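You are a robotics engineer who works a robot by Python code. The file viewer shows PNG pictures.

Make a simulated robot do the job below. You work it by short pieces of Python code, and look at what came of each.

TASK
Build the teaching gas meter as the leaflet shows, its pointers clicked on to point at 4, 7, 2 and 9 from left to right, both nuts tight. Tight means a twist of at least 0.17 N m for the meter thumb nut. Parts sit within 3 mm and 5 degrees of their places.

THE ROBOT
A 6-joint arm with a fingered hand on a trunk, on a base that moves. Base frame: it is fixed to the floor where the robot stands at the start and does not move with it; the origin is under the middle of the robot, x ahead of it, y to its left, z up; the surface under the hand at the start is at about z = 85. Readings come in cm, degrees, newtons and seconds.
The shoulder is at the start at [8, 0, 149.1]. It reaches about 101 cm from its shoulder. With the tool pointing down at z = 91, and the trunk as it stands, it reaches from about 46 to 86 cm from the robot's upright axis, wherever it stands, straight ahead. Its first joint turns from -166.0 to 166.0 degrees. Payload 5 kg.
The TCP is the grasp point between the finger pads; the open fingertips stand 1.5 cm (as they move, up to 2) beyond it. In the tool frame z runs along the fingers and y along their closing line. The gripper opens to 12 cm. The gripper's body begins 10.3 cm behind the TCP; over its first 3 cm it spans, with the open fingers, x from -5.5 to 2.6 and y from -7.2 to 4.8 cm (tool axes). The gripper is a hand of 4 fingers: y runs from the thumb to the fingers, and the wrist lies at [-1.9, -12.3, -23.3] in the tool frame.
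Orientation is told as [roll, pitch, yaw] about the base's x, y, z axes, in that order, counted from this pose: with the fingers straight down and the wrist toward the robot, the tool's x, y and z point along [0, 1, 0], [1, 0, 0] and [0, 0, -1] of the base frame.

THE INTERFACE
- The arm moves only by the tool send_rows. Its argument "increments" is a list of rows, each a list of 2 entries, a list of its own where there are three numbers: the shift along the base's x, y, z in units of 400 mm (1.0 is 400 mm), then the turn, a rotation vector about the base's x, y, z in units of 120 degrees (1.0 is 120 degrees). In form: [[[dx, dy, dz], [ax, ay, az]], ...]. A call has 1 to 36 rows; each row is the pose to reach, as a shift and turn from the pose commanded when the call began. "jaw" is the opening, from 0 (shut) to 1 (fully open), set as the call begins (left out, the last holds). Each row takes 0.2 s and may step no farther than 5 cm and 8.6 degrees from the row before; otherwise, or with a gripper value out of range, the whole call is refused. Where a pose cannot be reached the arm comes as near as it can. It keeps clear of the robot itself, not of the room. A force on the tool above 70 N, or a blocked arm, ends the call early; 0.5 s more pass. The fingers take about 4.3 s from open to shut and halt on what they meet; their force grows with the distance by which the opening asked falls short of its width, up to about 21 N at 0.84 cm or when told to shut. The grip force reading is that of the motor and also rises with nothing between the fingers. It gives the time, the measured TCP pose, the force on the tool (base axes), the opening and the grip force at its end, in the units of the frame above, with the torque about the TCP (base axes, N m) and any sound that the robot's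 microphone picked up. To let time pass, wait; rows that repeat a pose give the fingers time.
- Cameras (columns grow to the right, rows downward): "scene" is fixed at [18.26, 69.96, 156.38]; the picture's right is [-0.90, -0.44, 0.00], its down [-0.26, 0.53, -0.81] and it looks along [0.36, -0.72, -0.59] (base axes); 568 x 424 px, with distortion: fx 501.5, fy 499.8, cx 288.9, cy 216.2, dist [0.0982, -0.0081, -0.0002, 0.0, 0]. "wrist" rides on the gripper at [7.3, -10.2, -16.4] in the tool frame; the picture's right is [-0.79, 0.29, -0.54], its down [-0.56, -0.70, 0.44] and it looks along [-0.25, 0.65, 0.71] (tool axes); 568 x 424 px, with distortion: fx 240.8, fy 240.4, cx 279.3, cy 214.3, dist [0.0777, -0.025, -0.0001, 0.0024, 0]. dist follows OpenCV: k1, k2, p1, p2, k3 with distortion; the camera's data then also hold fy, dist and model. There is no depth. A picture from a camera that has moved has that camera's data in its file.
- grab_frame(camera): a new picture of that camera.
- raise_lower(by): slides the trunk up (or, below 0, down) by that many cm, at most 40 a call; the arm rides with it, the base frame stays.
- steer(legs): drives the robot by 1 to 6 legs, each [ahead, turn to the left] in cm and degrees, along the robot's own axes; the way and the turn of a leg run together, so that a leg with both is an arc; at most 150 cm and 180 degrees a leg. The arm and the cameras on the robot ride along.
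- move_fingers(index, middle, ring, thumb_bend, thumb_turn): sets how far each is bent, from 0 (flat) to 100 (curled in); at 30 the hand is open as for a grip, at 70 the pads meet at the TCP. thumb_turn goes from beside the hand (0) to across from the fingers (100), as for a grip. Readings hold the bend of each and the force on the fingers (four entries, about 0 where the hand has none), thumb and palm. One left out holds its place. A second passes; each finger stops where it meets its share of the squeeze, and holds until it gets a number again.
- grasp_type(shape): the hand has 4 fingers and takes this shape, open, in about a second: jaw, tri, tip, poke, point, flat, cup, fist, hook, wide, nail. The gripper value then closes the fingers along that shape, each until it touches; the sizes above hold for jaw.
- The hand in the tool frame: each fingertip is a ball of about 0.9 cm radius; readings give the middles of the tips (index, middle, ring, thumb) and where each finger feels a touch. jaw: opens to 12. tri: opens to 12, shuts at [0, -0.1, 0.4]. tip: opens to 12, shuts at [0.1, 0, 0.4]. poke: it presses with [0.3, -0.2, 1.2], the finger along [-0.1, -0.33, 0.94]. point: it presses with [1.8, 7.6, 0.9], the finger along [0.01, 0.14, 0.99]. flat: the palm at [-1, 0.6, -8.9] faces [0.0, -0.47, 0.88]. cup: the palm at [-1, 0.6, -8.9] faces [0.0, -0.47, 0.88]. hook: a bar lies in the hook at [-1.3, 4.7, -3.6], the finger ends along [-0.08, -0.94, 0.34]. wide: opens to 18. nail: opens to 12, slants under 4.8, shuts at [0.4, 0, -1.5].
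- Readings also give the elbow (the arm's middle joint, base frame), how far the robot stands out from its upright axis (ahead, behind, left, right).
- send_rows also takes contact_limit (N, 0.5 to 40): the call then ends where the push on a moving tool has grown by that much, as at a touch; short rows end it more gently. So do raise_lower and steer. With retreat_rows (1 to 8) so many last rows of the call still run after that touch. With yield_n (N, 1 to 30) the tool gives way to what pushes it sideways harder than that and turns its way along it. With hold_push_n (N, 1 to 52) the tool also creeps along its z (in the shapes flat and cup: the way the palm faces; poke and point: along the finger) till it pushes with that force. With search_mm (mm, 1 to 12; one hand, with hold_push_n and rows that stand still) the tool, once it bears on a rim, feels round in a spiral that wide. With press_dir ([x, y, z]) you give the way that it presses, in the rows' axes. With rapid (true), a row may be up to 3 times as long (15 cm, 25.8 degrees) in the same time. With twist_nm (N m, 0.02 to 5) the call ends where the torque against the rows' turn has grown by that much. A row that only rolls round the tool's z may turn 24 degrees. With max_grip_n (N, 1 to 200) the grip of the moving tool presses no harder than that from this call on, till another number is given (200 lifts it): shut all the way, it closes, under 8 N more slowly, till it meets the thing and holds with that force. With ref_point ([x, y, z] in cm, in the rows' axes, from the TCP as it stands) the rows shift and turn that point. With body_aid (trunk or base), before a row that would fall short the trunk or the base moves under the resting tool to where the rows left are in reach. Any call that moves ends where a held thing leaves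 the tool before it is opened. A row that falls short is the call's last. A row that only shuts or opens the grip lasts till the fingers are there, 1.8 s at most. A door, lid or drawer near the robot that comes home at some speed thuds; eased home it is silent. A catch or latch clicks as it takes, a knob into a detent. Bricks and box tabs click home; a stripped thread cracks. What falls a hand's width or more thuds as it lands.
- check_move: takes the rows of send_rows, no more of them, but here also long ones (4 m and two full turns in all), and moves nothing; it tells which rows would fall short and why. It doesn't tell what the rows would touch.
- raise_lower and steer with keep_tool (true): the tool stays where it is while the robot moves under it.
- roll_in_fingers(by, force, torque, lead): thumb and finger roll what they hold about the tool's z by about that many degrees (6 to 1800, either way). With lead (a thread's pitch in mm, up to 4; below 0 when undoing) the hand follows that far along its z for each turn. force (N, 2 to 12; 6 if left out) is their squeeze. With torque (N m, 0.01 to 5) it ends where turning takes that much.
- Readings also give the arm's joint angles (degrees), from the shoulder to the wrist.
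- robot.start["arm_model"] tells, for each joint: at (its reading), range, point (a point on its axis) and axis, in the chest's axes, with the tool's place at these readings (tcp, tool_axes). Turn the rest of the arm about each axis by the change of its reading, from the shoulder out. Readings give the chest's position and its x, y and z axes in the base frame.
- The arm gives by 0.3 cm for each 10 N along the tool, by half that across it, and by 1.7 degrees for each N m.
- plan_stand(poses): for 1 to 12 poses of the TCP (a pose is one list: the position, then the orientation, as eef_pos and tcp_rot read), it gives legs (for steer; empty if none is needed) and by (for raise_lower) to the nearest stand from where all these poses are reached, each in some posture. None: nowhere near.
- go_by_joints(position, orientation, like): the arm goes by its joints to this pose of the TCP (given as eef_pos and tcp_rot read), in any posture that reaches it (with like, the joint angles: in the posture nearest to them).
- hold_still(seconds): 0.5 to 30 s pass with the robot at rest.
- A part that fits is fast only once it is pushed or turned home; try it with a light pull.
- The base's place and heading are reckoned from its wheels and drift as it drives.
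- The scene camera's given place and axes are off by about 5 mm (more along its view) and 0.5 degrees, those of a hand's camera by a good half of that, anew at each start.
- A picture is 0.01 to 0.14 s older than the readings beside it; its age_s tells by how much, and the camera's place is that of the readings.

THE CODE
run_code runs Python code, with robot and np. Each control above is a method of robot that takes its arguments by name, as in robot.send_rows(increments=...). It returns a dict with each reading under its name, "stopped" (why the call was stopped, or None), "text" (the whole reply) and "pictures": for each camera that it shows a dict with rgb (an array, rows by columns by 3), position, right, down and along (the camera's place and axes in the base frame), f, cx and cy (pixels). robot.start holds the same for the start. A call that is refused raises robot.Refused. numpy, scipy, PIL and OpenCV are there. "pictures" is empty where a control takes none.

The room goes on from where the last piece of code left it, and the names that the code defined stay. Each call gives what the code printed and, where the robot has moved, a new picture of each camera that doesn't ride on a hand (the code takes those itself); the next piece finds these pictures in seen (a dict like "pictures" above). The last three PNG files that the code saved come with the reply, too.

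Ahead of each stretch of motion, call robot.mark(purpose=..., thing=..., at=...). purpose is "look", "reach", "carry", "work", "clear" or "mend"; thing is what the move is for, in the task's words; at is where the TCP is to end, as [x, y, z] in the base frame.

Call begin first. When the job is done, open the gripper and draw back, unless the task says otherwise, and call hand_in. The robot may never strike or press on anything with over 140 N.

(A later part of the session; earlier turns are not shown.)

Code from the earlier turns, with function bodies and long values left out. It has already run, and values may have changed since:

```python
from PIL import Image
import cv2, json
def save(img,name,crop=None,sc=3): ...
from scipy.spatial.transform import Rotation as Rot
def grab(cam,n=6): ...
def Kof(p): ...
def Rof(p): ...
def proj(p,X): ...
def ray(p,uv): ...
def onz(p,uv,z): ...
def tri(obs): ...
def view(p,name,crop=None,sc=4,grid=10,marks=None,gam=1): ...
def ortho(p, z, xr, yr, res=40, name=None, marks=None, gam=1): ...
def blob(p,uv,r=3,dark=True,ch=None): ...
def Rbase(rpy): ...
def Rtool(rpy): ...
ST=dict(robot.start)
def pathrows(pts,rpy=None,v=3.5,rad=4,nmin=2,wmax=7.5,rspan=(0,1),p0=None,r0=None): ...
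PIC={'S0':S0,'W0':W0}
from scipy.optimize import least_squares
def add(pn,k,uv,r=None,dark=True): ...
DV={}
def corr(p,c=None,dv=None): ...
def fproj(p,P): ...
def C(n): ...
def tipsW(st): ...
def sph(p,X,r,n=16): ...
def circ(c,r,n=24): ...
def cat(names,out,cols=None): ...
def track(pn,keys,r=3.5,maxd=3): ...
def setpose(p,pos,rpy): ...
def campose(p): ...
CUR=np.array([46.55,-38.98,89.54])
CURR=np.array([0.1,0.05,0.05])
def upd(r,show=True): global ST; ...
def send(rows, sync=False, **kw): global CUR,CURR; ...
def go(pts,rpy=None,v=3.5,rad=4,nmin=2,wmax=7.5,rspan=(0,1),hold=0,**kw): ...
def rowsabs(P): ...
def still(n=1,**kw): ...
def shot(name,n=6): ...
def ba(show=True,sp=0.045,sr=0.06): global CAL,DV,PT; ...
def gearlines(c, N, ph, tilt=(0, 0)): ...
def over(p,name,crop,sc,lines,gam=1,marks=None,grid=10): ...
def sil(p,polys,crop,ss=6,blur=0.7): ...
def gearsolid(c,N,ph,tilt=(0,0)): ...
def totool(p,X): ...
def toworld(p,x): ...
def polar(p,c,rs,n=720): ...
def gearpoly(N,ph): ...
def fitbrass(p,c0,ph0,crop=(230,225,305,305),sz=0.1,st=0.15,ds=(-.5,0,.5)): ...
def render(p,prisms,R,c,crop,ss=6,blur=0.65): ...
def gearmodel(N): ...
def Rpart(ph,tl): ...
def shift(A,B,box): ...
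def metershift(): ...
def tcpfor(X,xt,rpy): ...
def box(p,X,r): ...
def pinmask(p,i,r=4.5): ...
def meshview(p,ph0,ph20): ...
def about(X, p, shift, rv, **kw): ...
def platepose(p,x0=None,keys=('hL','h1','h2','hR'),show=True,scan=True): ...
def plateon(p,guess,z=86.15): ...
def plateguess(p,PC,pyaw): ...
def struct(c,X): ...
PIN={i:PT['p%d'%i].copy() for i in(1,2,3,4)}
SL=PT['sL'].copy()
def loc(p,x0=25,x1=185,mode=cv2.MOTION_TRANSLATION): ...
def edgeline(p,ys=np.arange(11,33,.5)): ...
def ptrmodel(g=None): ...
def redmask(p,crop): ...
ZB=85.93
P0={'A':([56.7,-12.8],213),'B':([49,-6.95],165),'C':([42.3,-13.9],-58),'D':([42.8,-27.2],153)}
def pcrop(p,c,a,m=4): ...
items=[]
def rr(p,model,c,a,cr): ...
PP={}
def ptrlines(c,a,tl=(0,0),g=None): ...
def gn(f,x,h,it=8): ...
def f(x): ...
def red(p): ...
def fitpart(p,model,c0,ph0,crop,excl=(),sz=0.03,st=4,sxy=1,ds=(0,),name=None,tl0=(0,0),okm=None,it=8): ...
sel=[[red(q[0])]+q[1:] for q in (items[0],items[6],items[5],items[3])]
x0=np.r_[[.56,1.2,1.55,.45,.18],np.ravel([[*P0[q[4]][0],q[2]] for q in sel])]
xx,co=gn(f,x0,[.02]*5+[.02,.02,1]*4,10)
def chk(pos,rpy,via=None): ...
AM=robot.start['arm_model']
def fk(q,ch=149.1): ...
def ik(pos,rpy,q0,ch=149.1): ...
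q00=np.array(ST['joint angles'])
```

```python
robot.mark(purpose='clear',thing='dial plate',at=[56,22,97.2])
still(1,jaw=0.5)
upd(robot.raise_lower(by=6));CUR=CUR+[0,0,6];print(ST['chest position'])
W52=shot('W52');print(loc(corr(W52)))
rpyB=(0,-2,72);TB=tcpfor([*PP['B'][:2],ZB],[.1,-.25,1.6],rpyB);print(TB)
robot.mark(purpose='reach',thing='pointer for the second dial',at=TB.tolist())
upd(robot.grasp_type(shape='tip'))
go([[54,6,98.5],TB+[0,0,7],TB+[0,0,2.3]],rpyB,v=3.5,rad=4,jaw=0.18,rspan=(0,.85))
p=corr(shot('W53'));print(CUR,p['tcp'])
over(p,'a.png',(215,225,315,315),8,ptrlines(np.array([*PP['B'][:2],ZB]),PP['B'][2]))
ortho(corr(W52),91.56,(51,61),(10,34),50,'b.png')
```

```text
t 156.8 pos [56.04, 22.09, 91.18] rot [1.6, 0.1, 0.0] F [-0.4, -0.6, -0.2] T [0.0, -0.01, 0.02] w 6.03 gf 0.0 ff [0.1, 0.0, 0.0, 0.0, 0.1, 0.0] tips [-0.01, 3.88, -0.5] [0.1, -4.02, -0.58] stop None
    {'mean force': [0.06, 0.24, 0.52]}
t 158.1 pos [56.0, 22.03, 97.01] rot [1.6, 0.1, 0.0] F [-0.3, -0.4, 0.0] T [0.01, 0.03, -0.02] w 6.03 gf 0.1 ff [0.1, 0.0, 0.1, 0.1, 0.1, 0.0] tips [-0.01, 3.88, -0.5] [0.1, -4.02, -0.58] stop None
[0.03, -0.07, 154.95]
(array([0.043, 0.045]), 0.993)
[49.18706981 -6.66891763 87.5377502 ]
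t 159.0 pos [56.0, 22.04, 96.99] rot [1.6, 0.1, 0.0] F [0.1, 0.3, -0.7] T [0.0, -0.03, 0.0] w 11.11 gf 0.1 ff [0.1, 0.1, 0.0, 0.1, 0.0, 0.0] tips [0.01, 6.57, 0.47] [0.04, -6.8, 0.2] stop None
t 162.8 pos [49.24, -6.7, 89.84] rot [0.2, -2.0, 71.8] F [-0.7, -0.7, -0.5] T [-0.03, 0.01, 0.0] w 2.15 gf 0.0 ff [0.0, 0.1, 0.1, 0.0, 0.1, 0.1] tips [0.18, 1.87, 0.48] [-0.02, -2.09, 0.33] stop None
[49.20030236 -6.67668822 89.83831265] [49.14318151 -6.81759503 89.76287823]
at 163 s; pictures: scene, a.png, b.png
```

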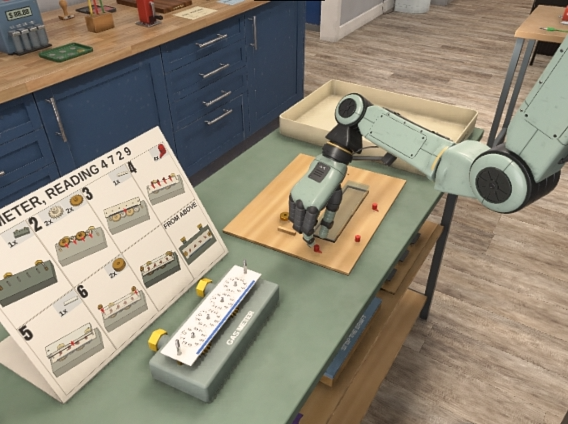

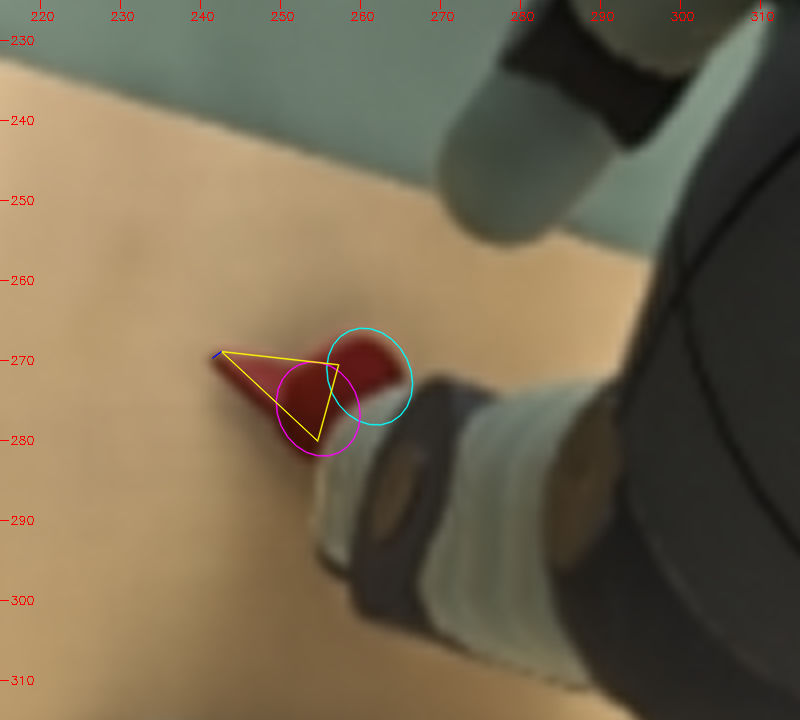

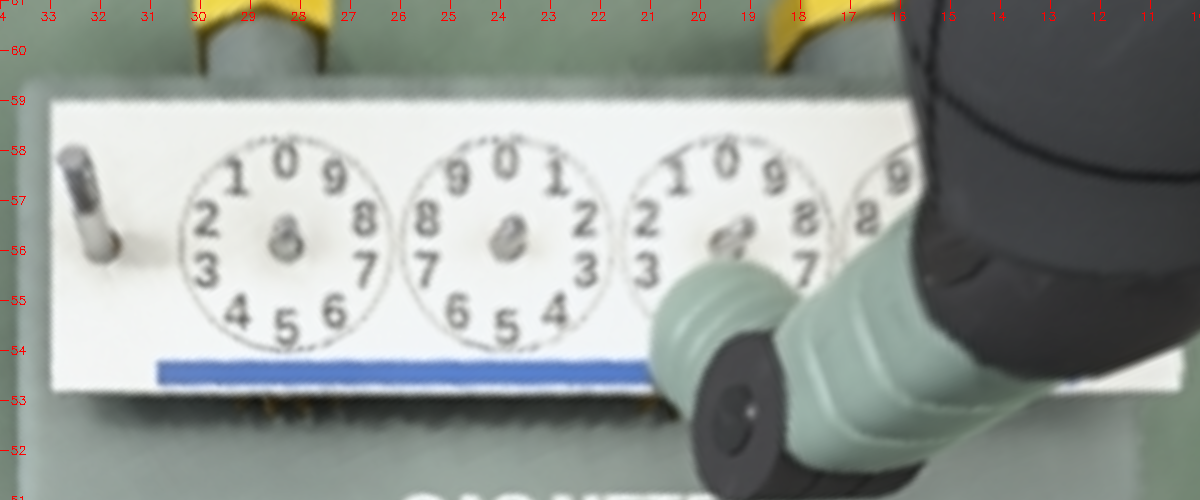

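```python
def handmask(p,d=1):
    I=p['rgb'];h=((I[:,:,0]-I[:,:,1])<0.06*(I[:,:,0]+I[:,:,1])).astype(np.uint8)
    h=cv2.morphologyEx(h,cv2.MORPH_OPEN,np.ones((2,2)))
    m=h.copy();cv2.fillPoly(m,[np.int32([[262,282],[268,275],[330,270],[330,330],[260,330]])],1)
    return cv2.dilate(m,cv2.getStructuringElement(cv2.MORPH_ELLIPSE,(2*d+1,2*d+1)))==0
def pickptr(k,rpy,tx=(.12,-.25)):
    global HM
    p=corr(shot('tmp'));c0=np.array([*PP[k][:2],ZB])
    c,a,tl,co=fitpart(red(p),ptrmodel(),c0,PP[k][2],pcrop(p,c0,PP[k][2]),sz=.002,st=.05,okm=handmask(p))
    T=tcpfor(c,[*tx,1.6],rpy);d=T-p['tcp'];print('seen',c.round(2),round(a,1),d.round(2))
    go([CUR[0]+d[0],CUR[1]+d[1],87.62],rpy,v=1.1)
    still(2,hold_push_n=2.5)
    return a
a=pickptr('B',rpyB)
still(2,jaw=0,max_grip_n=7,hold_push_n=3)
p=corr(shot('W54'));print(CUR,p['tcp']);HM=handmask(p)
view(p,'a.png',(225,230,315,310),9,gam=.7)
c,a,tl,co=fitpart(red(p),ptrmodel(),np.array([*PP['B'][:2],ZB]),a,(240,250,285,290),sz=.03,st=3,okm=HM,name='b.png');print(c,totool(p,c),a,tl)
```

```text
seen [49.06 -6.93 85.93] 164.6 [ 0.09  0.04 -2.23]
t 163.9 pos [49.18, -6.62, 87.5] rot [0.2, -2.0, 71.8] F [0.0, 0.5, 1.8] T [-0.03, 0.03, -0.02] w 2.16 gf 0.1 ff [0.1, 0.0, 0.1, 0.0, 0.4, 0.0] tips [0.18, 1.87, 0.48] [-0.02, -2.09, 0.33] stop None
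    {'touch': [None, None, None, [0.51, -2.46, 1.43]]}
t 164.5 pos [49.16, -6.62, 87.48] rot [0.1, -2.0, 71.8] F [0.2, -0.2, 2.9] T [-0.02, 0.01, 0.01] w 2.16 gf 0.1 ff [0.0, 0.0, 0.0, 0.0, 2.5, 0.0] tips [0.18, 1.87, 0.48] [-0.02, -2.09, 0.33] stop None
    {'mean force': [-0.09, -0.2, 1.88], 'touch': [None, None, None, [0.58, -2.54, 1.49]]}
t 166.2 pos [49.16, -6.6, 87.47] rot [0.2, -2.0, 71.8] F [-1.2, -1.3, 2.5] T [-0.04, 0.03, 0.0] w 0.66 gf 7.2 ff [6.5, 0.0, 0.0, 0.1, 8.1, 0.0] tips [0.26, 1.01, 0.44] [-0.03, -1.65, 0.28] stop None
    {'mean force': [-0.46, -1.23, 1.85], 'touch': [[0.23, 0.44, 0.51], None, None, [0.07, -1.03, 0.61]]}
[49.18505934 -6.6134442  87.394     ] [49.15618225 -6.68806407 87.50092474]
[48.91322251 -7.01986178 85.92593148] [ 0.12057332 -0.4431883   1.5616559 ] 169.046078918145 [-2.07017829 -1.63914703]
at 166 s; pictures: scene, a.png, b.png
```

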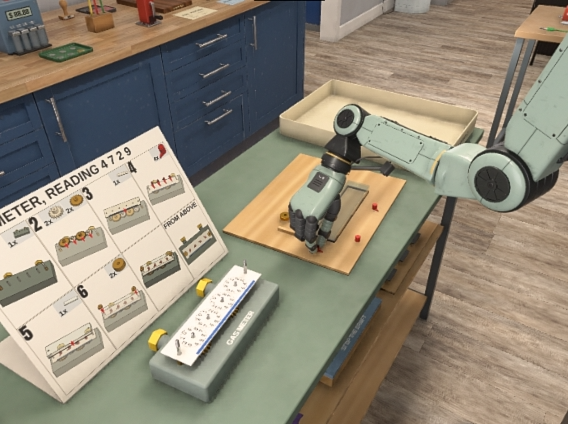

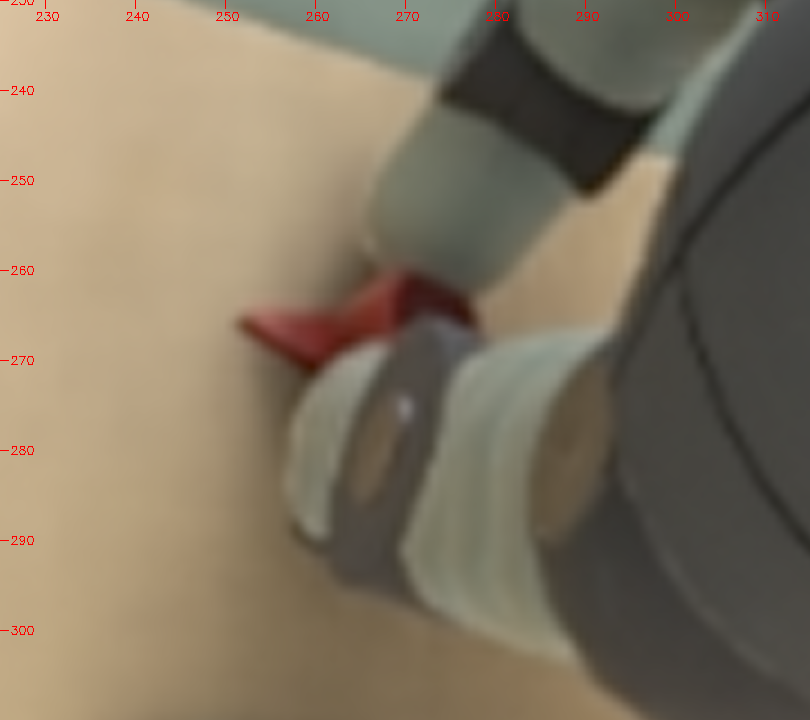

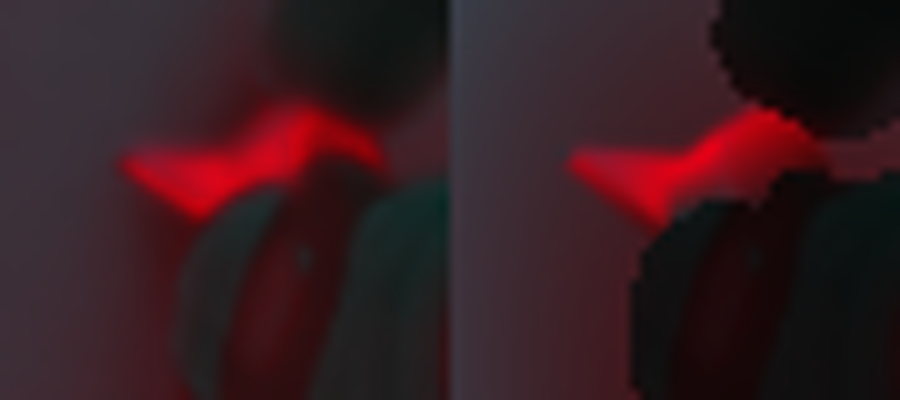

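```python
robot.mark(purpose='carry',thing='pointer for the second dial',at=[56.4,23.9,93.4])
send(rowsabs([CUR+[0,0,d] for d in(0.25,0.7,1.4,2.2,2.8,3.1)]))
p=corr(shot('W55'))
HT=[[[256,300],[255.5,280],[259,271],[264,267.3],[268,266],[271,264],[276,264.5],[279,266],[330,262],[330,330],[256,330]],[[263,245],[264,256],[267,259.3],[271,260],[275,262.5],[279,264],[300,250],[290,230]]]
def held(p,xt,a0,tl0=(0,0),name='b.png',st=3,ex=()):
    c,a,tl,co=fitpart(red(p),ptrmodel(),toworld(p,xt),a0,(242,250,282,282),HT+list(ex),sz=.02,st=st,name=name,tl0=tl0)
    top=c+Rpart(a,tl)@[0,0,1.1];print('held',c.round(2),'tool',totool(p,c).round(2),'top',totool(p,top).round(2),'ang',round(a,1),'tilt',tl.round(1),round(co));return c,a,tl
c,a,tl=held(corr(PIC['W54']),[.12,-.4,1.56],168,st=.3)
c,a,tl=held(p,[.12,-.4,1.56],168)
over(p,'a.png',(235,240,295,295),12,ptrlines(c,a,tl),gam=.7)
```

```text
t 167.8 pos [49.21, -6.64, 90.67] rot [0.1, -2.0, 71.8] F [0.7, -0.1, 0.8] T [0.0, -0.02, 0.01] w 0.6 gf 7.2 ff [6.5, 0.0, 0.0, 0.0, 6.5, 0.0] tips [0.26, 1.01, 0.44] [0.09, -1.6, 0.38] stop None
    {'touch': [[0.22, 0.35, 0.46], None, None, [0.0, -0.82, 0.4]]}
held [48.89 -6.87 85.93] tool [ 0.19 -0.31  1.56] top [ 0.2  -0.28  0.46] ang 177.3 tilt [-0.  0.] 25
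held [48.98 -6.87 89.08] tool [ 0.09 -0.33  1.56] top [ 0.13 -0.27  0.46] ang 175.5 tilt [-1.5 -1.5] 16
at 168 s; pictures: scene, b.png, a.png
```

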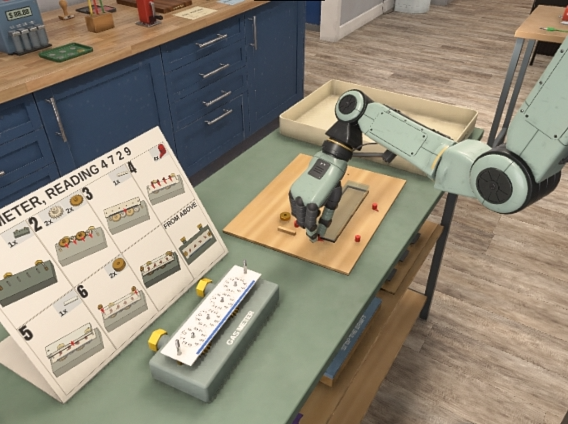

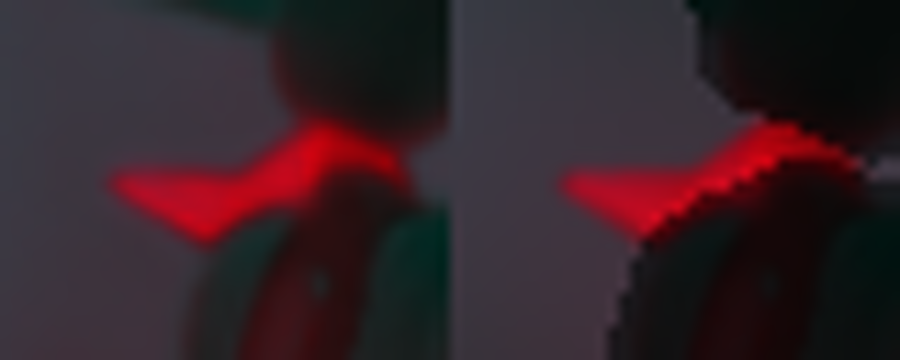

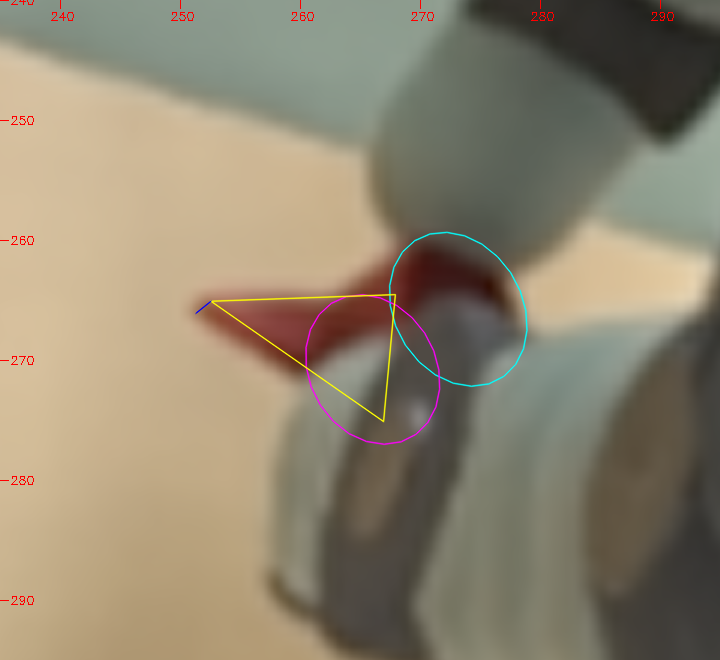

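```python
TGT={1:144,2:108,3:72,4:36}
rpy=(1.3,-2.7,4.3);xt=np.array([.09,-.33,1.56]);T=tcpfor(PIN[2]+[0,0,.45],xt,rpy);print(T)
go([[50,-3,98.5],[T[0],T[1]-1,98.5],T],rpy,v=3.5,rad=3.5,rspan=(0,.8))
p=corr(shot('W56'));print(CUR,p['tcp'],loc(p,25,120))
c,a,tl=held(p,xt,108);print(PIN[2]-c)
over(p,'a.png',(170,185,300,315),8,ptrlines(c,a,tl),marks=fproj(p,[PIN[1],SL,PIN[2],PIN[2]-[0,0,.9],PIN[1]-[0,0,.9]]),grid=5)
S=grab('scene',10);Sc=corr(S,None,DV['S0']);over(Sc,'c.png',(175,285,245,345),12,ptrlines(c,a,tl),marks=fproj(Sc,[PIN[1],SL,PIN[2]]))
```

```text
[56.25525477 23.79663439 94.55077511]
t 171.5 pos [56.25, 23.74, 94.7] rot [1.1, -2.8, 4.6] F [0.1, 0.4, 0.4] T [-0.01, 0.02, 0.06] w 0.52 gf 7.1 ff [6.6, 0.1, 0.0, 0.0, 6.6, 0.0] tips [0.26, 1.01, 0.44] [0.05, -1.51, 0.37] stop None
    {'touch': [[0.2, 0.48, 0.48], None, None, [0.1, -0.81, 0.45]]}
[56.25394108 23.78247579 94.58808134] [56.26627534 23.73652706 94.63766385] (array([ 0.086, -0.057]), 0.99)
held [55.96 23.95 93.06] tool [ 0.2  -0.36  1.57] top [ 0.22 -0.26  0.47] ang 108.1 tilt [0.1 2.7] 63
[ 0.02819318 -0.045638   -0.53210689]
at 172 s; pictures: scene, b.png, a.png, c.png
```

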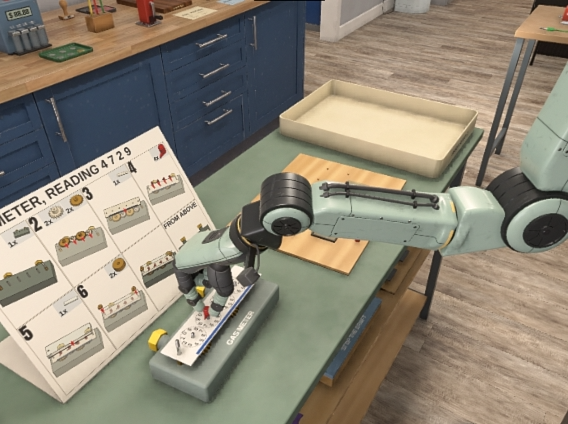

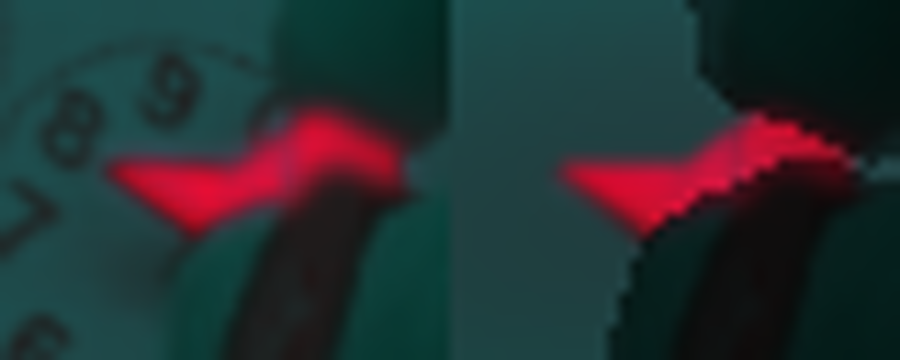

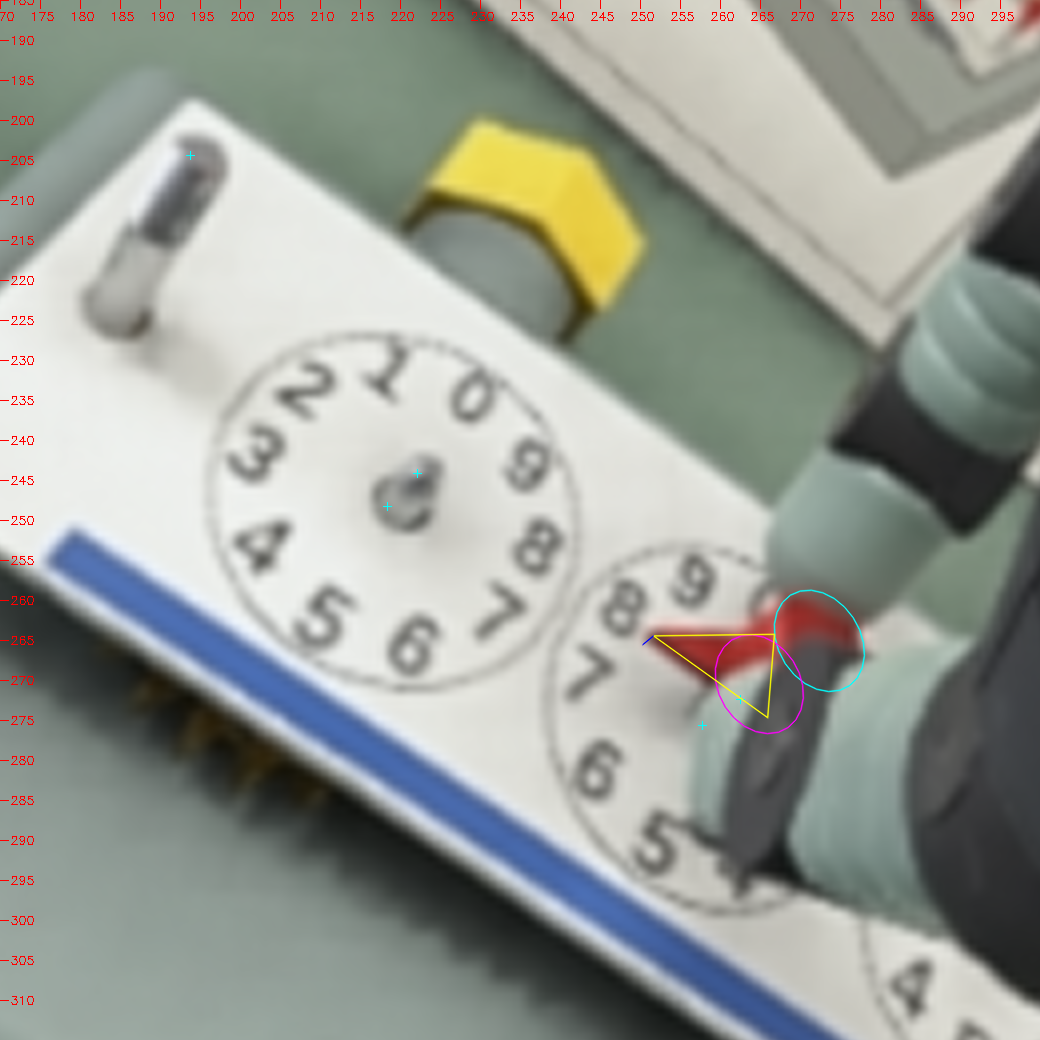

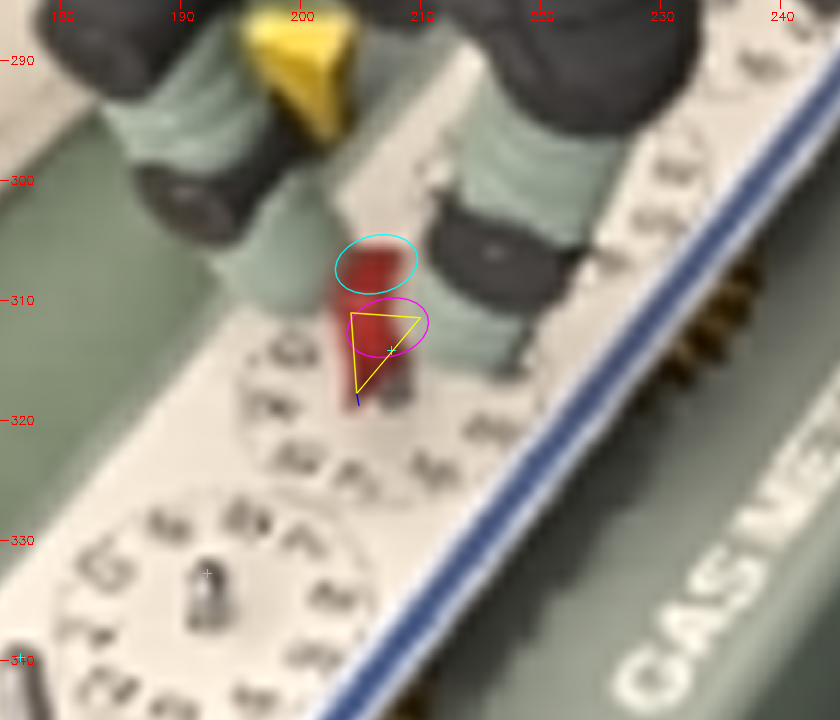

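```python
x0,y0,z0=CUR+[0.02,-0.08,0]
send(rowsabs([(x0,y0,z) for z in np.arange(z0-.15,93.1,-.11)]),contact_limit=2)
p=corr(shot('W57'));print(CUR,p['tcp'],loc(p,25,120))
c,a,tl=held(p,xt,108);print(PIN[2]-c)
over(p,'a.png',(210,215,300,305),9,ptrlines(c,a,tl),marks=fproj(p,[PIN[1],SL,PIN[2]]),grid=5)
S=grab('scene',10);Sc=corr(S,None,DV['S0']);over(Sc,'c.png',(175,285,245,345),10,ptrlines(c,a,tl),marks=fproj(Sc,[PIN[1],SL,PIN[2]]))
```

```text
t 174.3 pos [56.29, 23.74, 93.65] rot [1.1, -2.8, 4.6] F [-0.4, -1.0, 1.0] T [-0.03, 0.0, -0.02] w 0.45 gf 7.3 ff [6.4, 0.1, 0.0, 0.0, 6.7, 0.0] tips [0.26, 1.01, 0.44] [-0.03, -1.6, 0.38] stop stopped in row 11: the force on the tool changed by as much as was asked; the commanded pose now lies on the row's line, as far along as the tool got
    {'touch': [[0.29, 0.36, 0.52], None, None, [0.08, -0.86, 0.45]], 'stopped in row 11': "the force on the tool changed by as much as was asked; the commanded pose now lies on the row's line, as far along as the tool got"}
[56.28197054 23.72123789 93.65      ] [56.29737527 23.71909108 93.60058108] (array([ 0.074, -0.012]), 0.991)
held [55.99 23.93 92.02] tool [ 0.21 -0.36  1.57] top [ 0.22 -0.29  0.47] ang 107.6 tilt [0.5 1. ] 61
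[-0.00188635 -0.03080275  0.50950358]
at 174 s; pictures: scene, b.png, a.png, c.png
```

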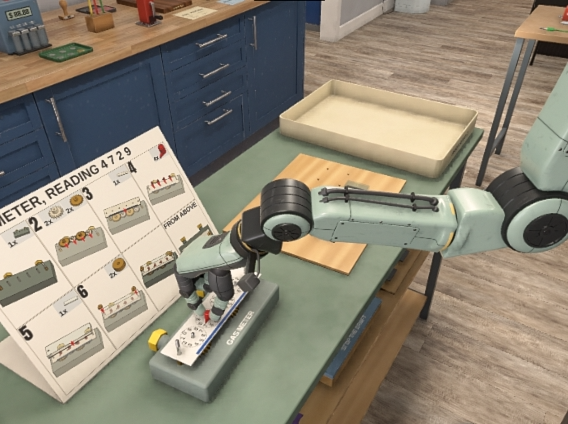

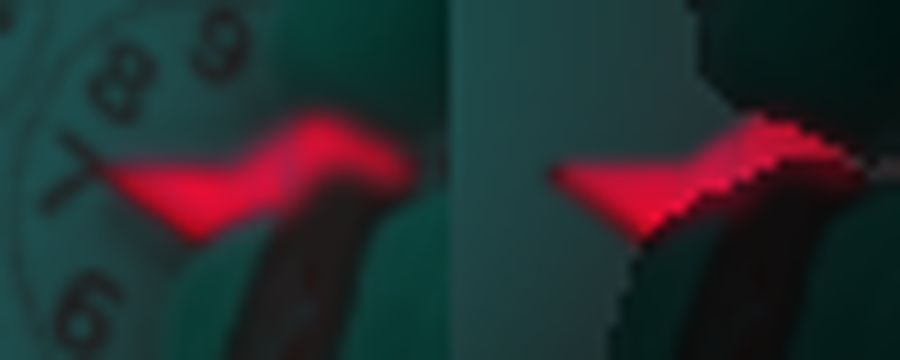

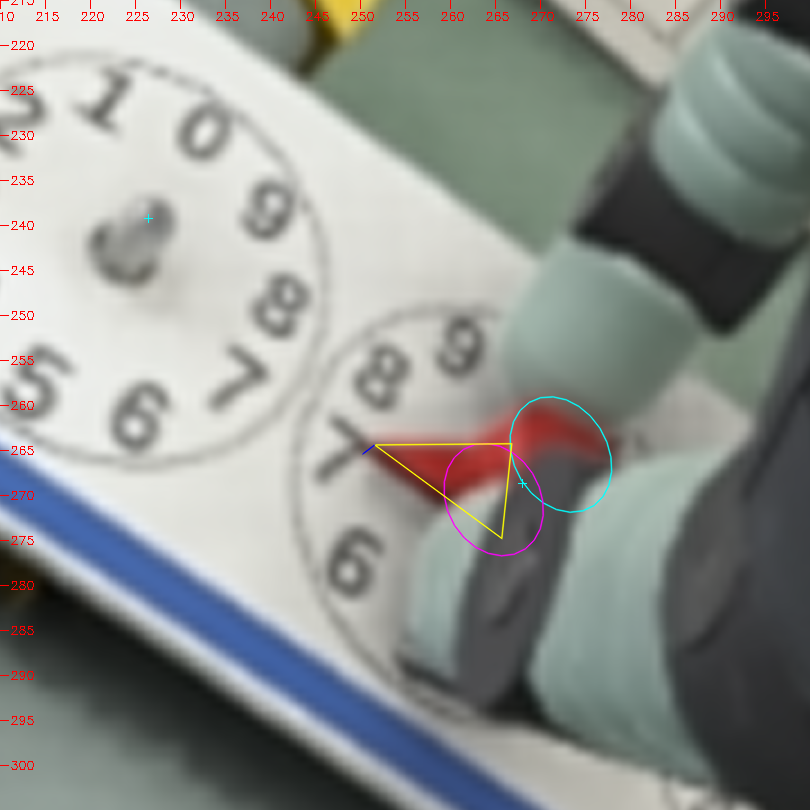

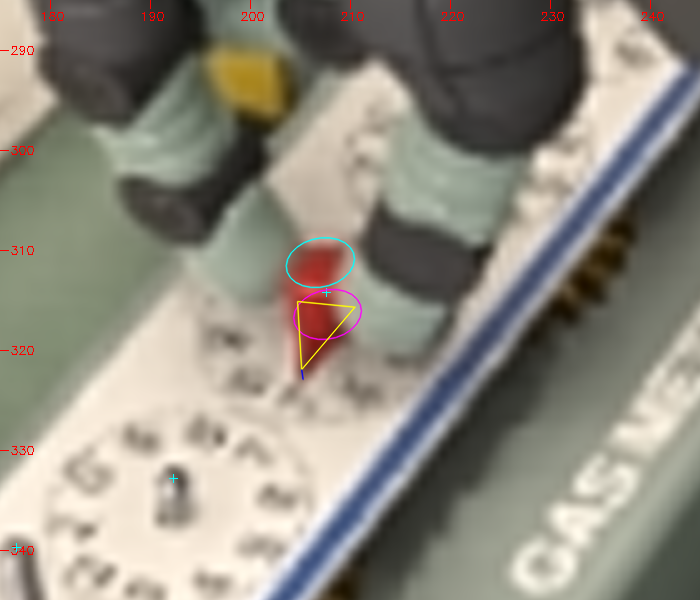

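```python
robot.mark(purpose='work',thing='pointer for the second dial',at=[56.28,23.72,93.3])
still(4,hold_push_n=8);print(ST['text'].split('\n')[-2:])
p=corr(shot('W58'));print(CUR,p['tcp'],loc(p,25,120))
c,a,tl=held(p,xt,108);print(PIN[2]-c)
over(p,'a.png',(210,215,300,305),9,ptrlines(c,a,tl),marks=fproj(p,[PIN[1],SL,PIN[2]]),grid=5)
```

```text
t 175.3 pos [56.33, 23.67, 93.38] rot [1.2, -2.9, 4.6] F [-2.2, 0.7, 6.4] T [-0.03, 0.06, 0.0] w 0.47 gf 7.2 ff [6.7, 0.0, 0.0, 0.0, 10.4, 0.0] tips [0.22, 0.86, 0.44] [-0.03, -1.6, 0.38] stop None
    {'mean force': [-1.98, 0.47, 4.08], 'touch': [[0.25, 0.33, 0.56], None, None, [0.12, -0.98, 0.62]], 'heard': 'snap'}
['chest axes: [[1.0, 0.0001, 0.0011], [-0.0001, 1.0, 0.0002], [-0.0011, -0.0002, 1.0]]', 'heard: snap']
[56.32248527 23.69561895 93.188     ] [56.33368436 23.71509102 93.36284643] (array([ 0.065, -0.023]), 0.989)
held [56.04 23.89 91.79] tool [ 0.17 -0.35  1.56] top [ 0.21 -0.28  0.46] ang 107.0 tilt [-1.  1.] 58
[-0.05181695  0.00938252  0.73625291]
at 175 s; pictures: scene, b.png, a.png
```

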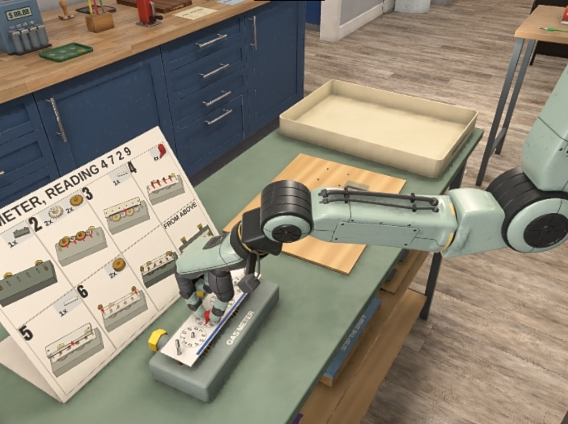

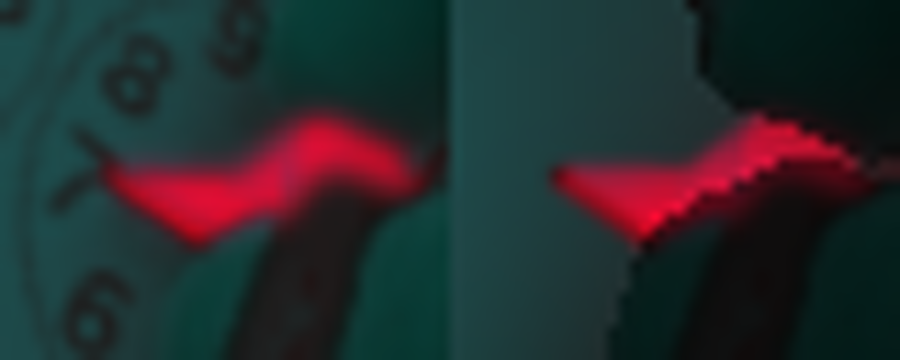

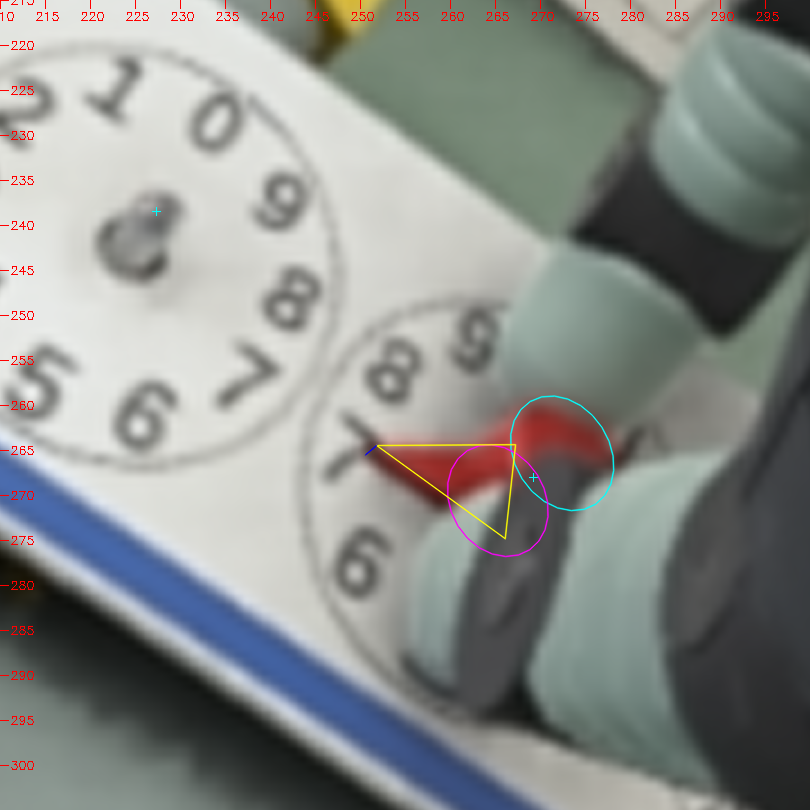

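```python
send(rowsabs([(CUR[0]-.03,CUR[1],z) for z in(93.35,93.5,93.5,93.5)]))
```

```text
t 176.2 pos [56.27, 23.73, 93.45] rot [1.2, -2.8, 4.6] F [-2.2, 2.2, 2.2] T [-0.01, 0.02, 0.03] w 0.5 gf 7.0 ff [6.6, 0.0, 0.0, 0.1, 8.8, 0.0] tips [0.16, 1.0, 0.53] [-0.03, -1.6, 0.38] stop None
    {'mean force': [-1.45, 1.2, 3.14], 'touch': [[0.18, 0.22, 0.45], None, None, [0.03, -0.89, 0.5]]}
at 176 s; pictures: scene
```

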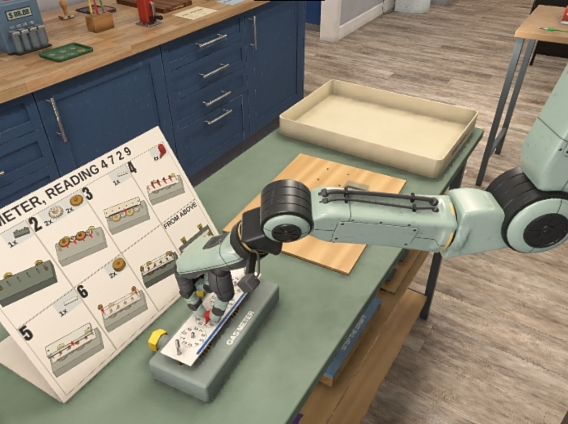

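```python
send([[[-.03/40,.02/40,d/40],[0,0,0]] for d in(.15,.26,.26,.26)])
```

```text
t 177.1 pos [56.38, 23.79, 93.31] rot [1.1, -2.8, 4.6] F [-0.6, 1.0, -1.4] T [-0.03, -0.02, -0.01] w 0.51 gf 7.1 ff [6.5, 0.0, 0.0, 0.0, 7.0, 0.0] tips [0.16, 1.0, 0.53] [-0.03, -1.6, 0.38] stop None
    {'mean force': [-0.83, 1.6, -0.92], 'touch': [[0.14, 0.34, 0.52], None, None, [0.01, -0.86, 0.41]]}
at 177 s; pictures: scene
```

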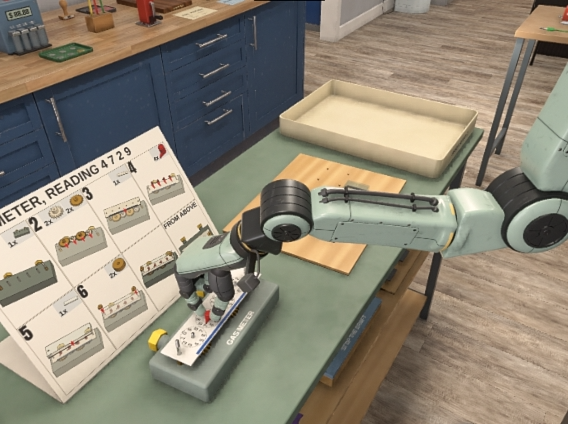

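```python
def seated(p,i,name=None,ex=()):
    c0=PIN[i]*[1,1,0]+[0,0,91.76]
    c,a,tl,co=fitpart(red(p),ptrmodel(),c0,TGT[i],pcrop(p,c0,TGT[i]),ex,sz=.003,st=.3,name=name);print('pointer',i,(c-c0).round(2),'angle',round(a,1),'want',TGT[i],round(co));return c,a
robot.mark(purpose='clear',thing='pointer for the second dial',at=[56,19,98.5])
still(1,jaw=0.17)
go([[CUR[0],CUR[1],98],[56,19,98.7]],(0,-2,12),v=3,rad=2.5,rspan=(.4,1))
p=corr(shot('W59'));seated(p,2);print(loc(p))
view(p,'c.png',(120,190,280,320),6)
rpyA=(0,-2,109);TA=tcpfor([*PP['A'][:2],ZB],[.12,-.25,1.6],rpyA);print(TA)
robot.mark(purpose='reach',thing='pointer for the first dial',at=TA.tolist())
rows=pathrows([[56,6,98.5],TA+[0,0,5.5],TA+[0,0,2.3]],rpyA,3.5,3,2,7.5,(0,.95),CUR,CURR);print(robot.check_move(increments=rows)['text'][:200])
send(rows)
p=corr(shot('W60'));print(CUR,p['tcp'])
over(p,'a.png',(195,205,335,335),7,ptrlines(np.array([*PP['A'][:2],ZB]),PP['A'][2]))
```

```text
t 178.8 pos [56.41, 23.76, 93.36] rot [1.1, -2.8, 4.6] F [0.2, 0.2, -0.3] T [0.0, -0.04, 0.04] w 2.15 gf 0.0 ff [0.1, 0.0, 0.0, 0.0, 0.0, 0.0] tips [0.22, 1.98, 0.51] [0.04, -2.14, 0.39] stop None
    {'mean force': [-0.31, 0.34, -0.12]}
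t 180.2 pos [55.85, 18.9, 98.92] rot [0.2, -2.2, 11.9] F [-0.2, 0.0, 0.4] T [0.01, 0.02, -0.05] w 2.15 gf 0.1 ff [0.0, 0.0, 0.0, 0.1, 0.0, 0.0] tips [0.22, 1.98, 0.51] [0.04, -2.14, 0.39] stop None
pointer 2 [-0.01 -0.06  0.  ] angle 105.9 want 108 86
(array([ 0.011, -0.033]), 0.994)
[ 56.59614969 -12.54236251  87.5377502 ]
every row is in reach
fingertips at the last pose, as now bent (base frame): [[55.7, -10.7, 89.5], [57.9, -12.8, 95.5], [60.0, -12.4, 96.4], [57.3, -14.5, 89.5]]
t 184.5 pos [56.66, -12.57, 89.9] rot [0.0, -2.2, 109.1] F [0.6, -0.2, 0.7] T [-0.02, -0.01, 0.0] w 2.15 gf 0.1 ff [0.0, 0.1, 0.0, 0.1, 0.0, 0.0] tips [0.22, 1.98, 0.51] [0.04, -2.14, 0.39] stop None
[ 56.61211227 -12.54927188  89.85331265] [ 56.59975105 -12.63182242  89.89484568]
at 185 s; pictures: scene, c.png, a.png
```

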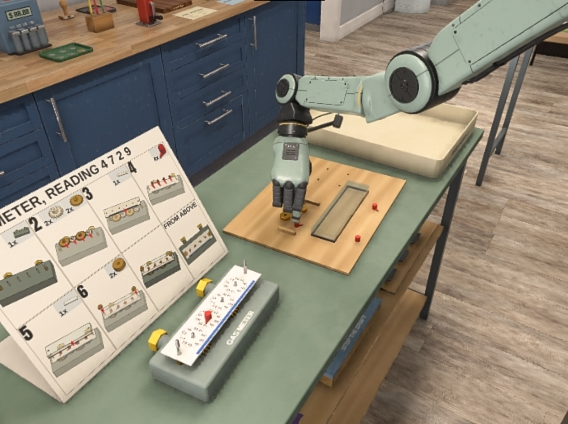

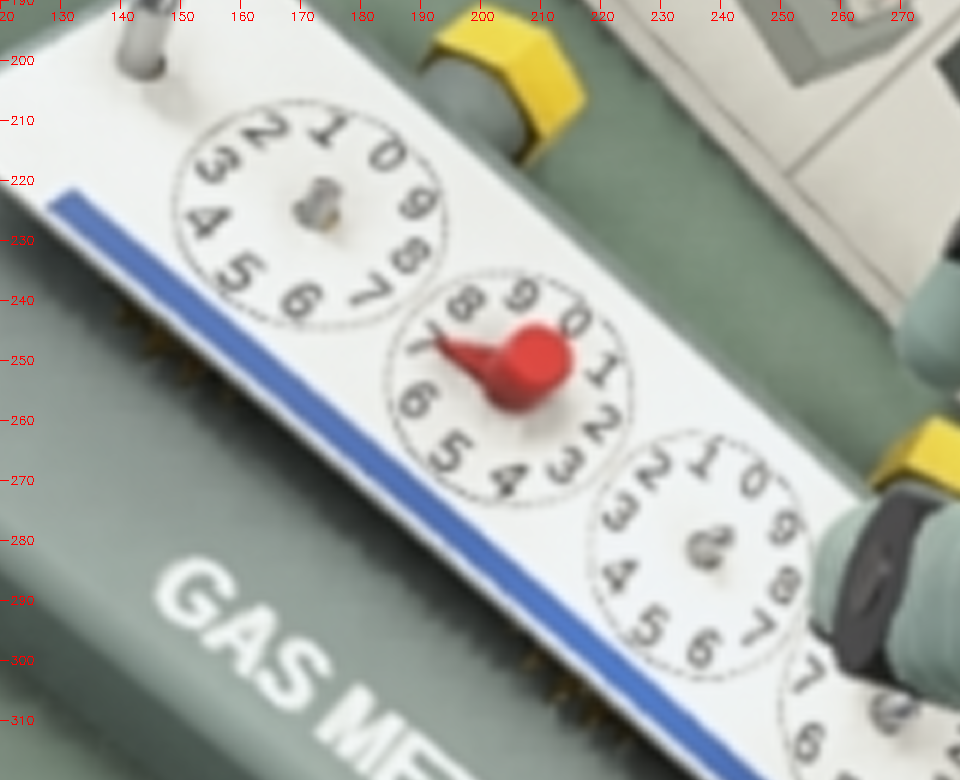

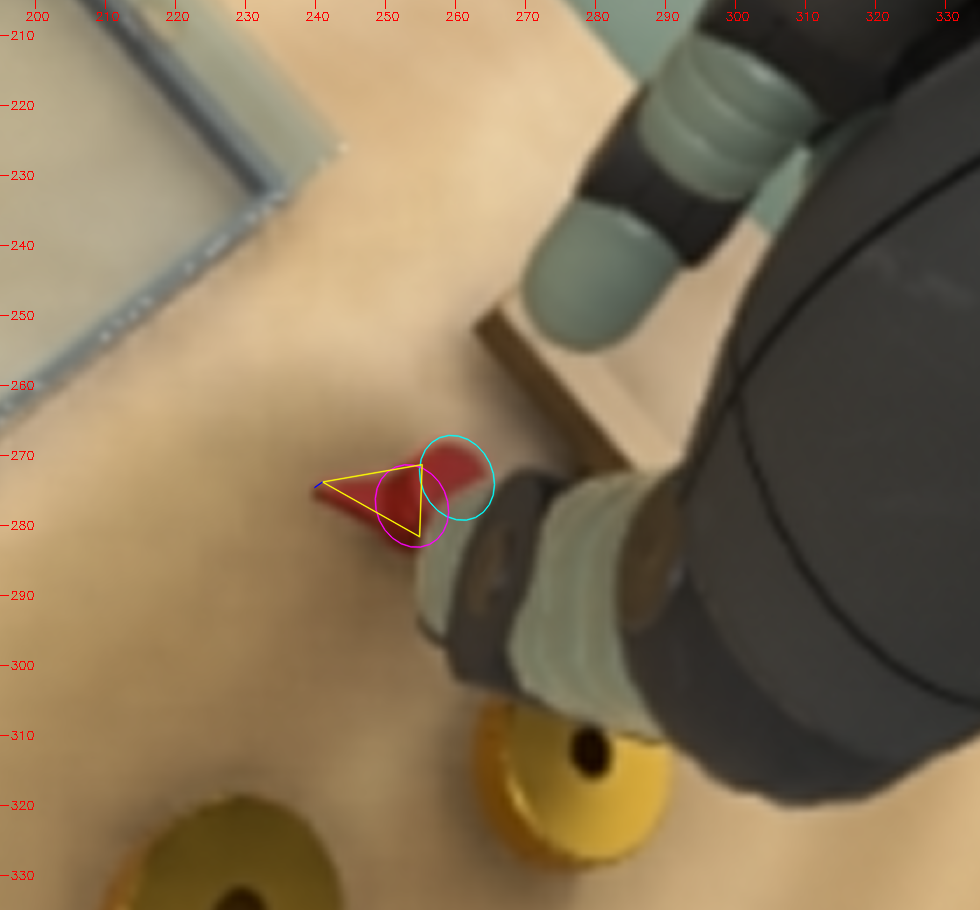

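```python
def pickptr(k,rpy,tx=(.13,-.22),**kw):
    p=corr(shot('tmp'));c0=np.array([*PP[k][:2],ZB])
    c,a,tl,co=fitpart(red(p),ptrmodel(),c0,PP[k][2],pcrop(p,c0,PP[k][2]),[[[253,300],[253,281],[258,274.5],[265,271],[280,268],[280,300]]],sz=.002,st=.05)
    T=tcpfor(c,[*tx,1.6],rpy);d=T-p['tcp'];print('seen',c.round(2),round(a,1),d.round(2))
    if np.abs(d[:2]).max()>.45: raise Exception('pointer not where expected')
    go([[CUR[0]+d[0],CUR[1]+d[1],89],[CUR[0]+d[0],CUR[1]+d[1],87.5]],rpy,v=1.0,rad=.5,**kw)
    still(2,jaw=0,max_grip_n=7,hold_push_n=3)
    p=corr(shot('g'+k));z=totool(p,c)[2]
    if ST['width']<.3 or ST['width']>.95: raise Exception('odd grip')
    return a,z
def liftptr(k,a,z,i):
    robot.mark(purpose='carry',thing='pointer for dial %d'%i,at=(PIN[i]+[0,0,.9]).tolist())
    send(rowsabs([CUR+[0,0,d] for d in(0.25,0.7,1.4,2.2,2.8,3.1)]))
    p=corr(shot('l'+k));c,a,tl=held(p,[.14,-.33,z],a)
    over(p,'a.png',(235,240,295,295),12,ptrlines(c,a,tl),gam=.7)
    return p,c,a,tl
a,z=pickptr('A',rpyA,tx=(.13,-.12),jaw=0.14);print(z)
p,c,a,tl=liftptr('A',a,z,1)
```

```text
seen [ 56.59 -12.86  85.93] 218.2 [ 0.09 -0.12 -2.36]
t 185.7 pos [56.63, -12.63, 87.66] rot [0.0, -2.2, 109.1] F [0.1, 0.6, -0.1] T [0.02, 0.05, -0.02] w 1.53 gf 0.0 ff [0.0, 0.0, 0.0, 0.0, 0.0, 0.0] tips [0.17, 1.67, 0.53] [0.04, -1.92, 0.34] stop None
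t 187.5 pos [56.73, -12.66, 87.46] rot [0.0, -2.1, 108.9] F [0.1, 1.2, 2.8] T [0.0, 0.0, 0.01] w 0.45 gf 6.8 ff [7.4, 0.1, 0.0, 0.0, 7.5, 0.0] tips [0.28, 1.2, 0.61] [-0.03, -1.33, 0.32] stop None
    {'mean force': [0.59, 0.74, 2.89], 'touch': [[0.27, 0.51, 0.5], None, None, [0.11, -0.72, 0.41]]}
1.554306039167554
t 189.0 pos [56.69, -12.66, 90.49] rot [0.0, -2.1, 108.9] F [0.1, 0.5, 0.3] T [0.01, 0.01, -0.03] w 0.43 gf 7.0 ff [6.5, 0.0, 0.0, 0.1, 6.6, 0.0] tips [0.28, 1.2, 0.61] [-0.01, -1.51, 0.4] stop None
    {'touch': [[0.21, 0.47, 0.59], None, None, [0.11, -0.67, 0.6]]}
held [ 56.56 -13.04  88.93] tool [ 0.2  -0.28  1.56] top [ 0.23 -0.25  0.46] ang 218.9 tilt [ 1.  -1.1] 42
at 189 s; pictures: scene, b.png, a.png
```

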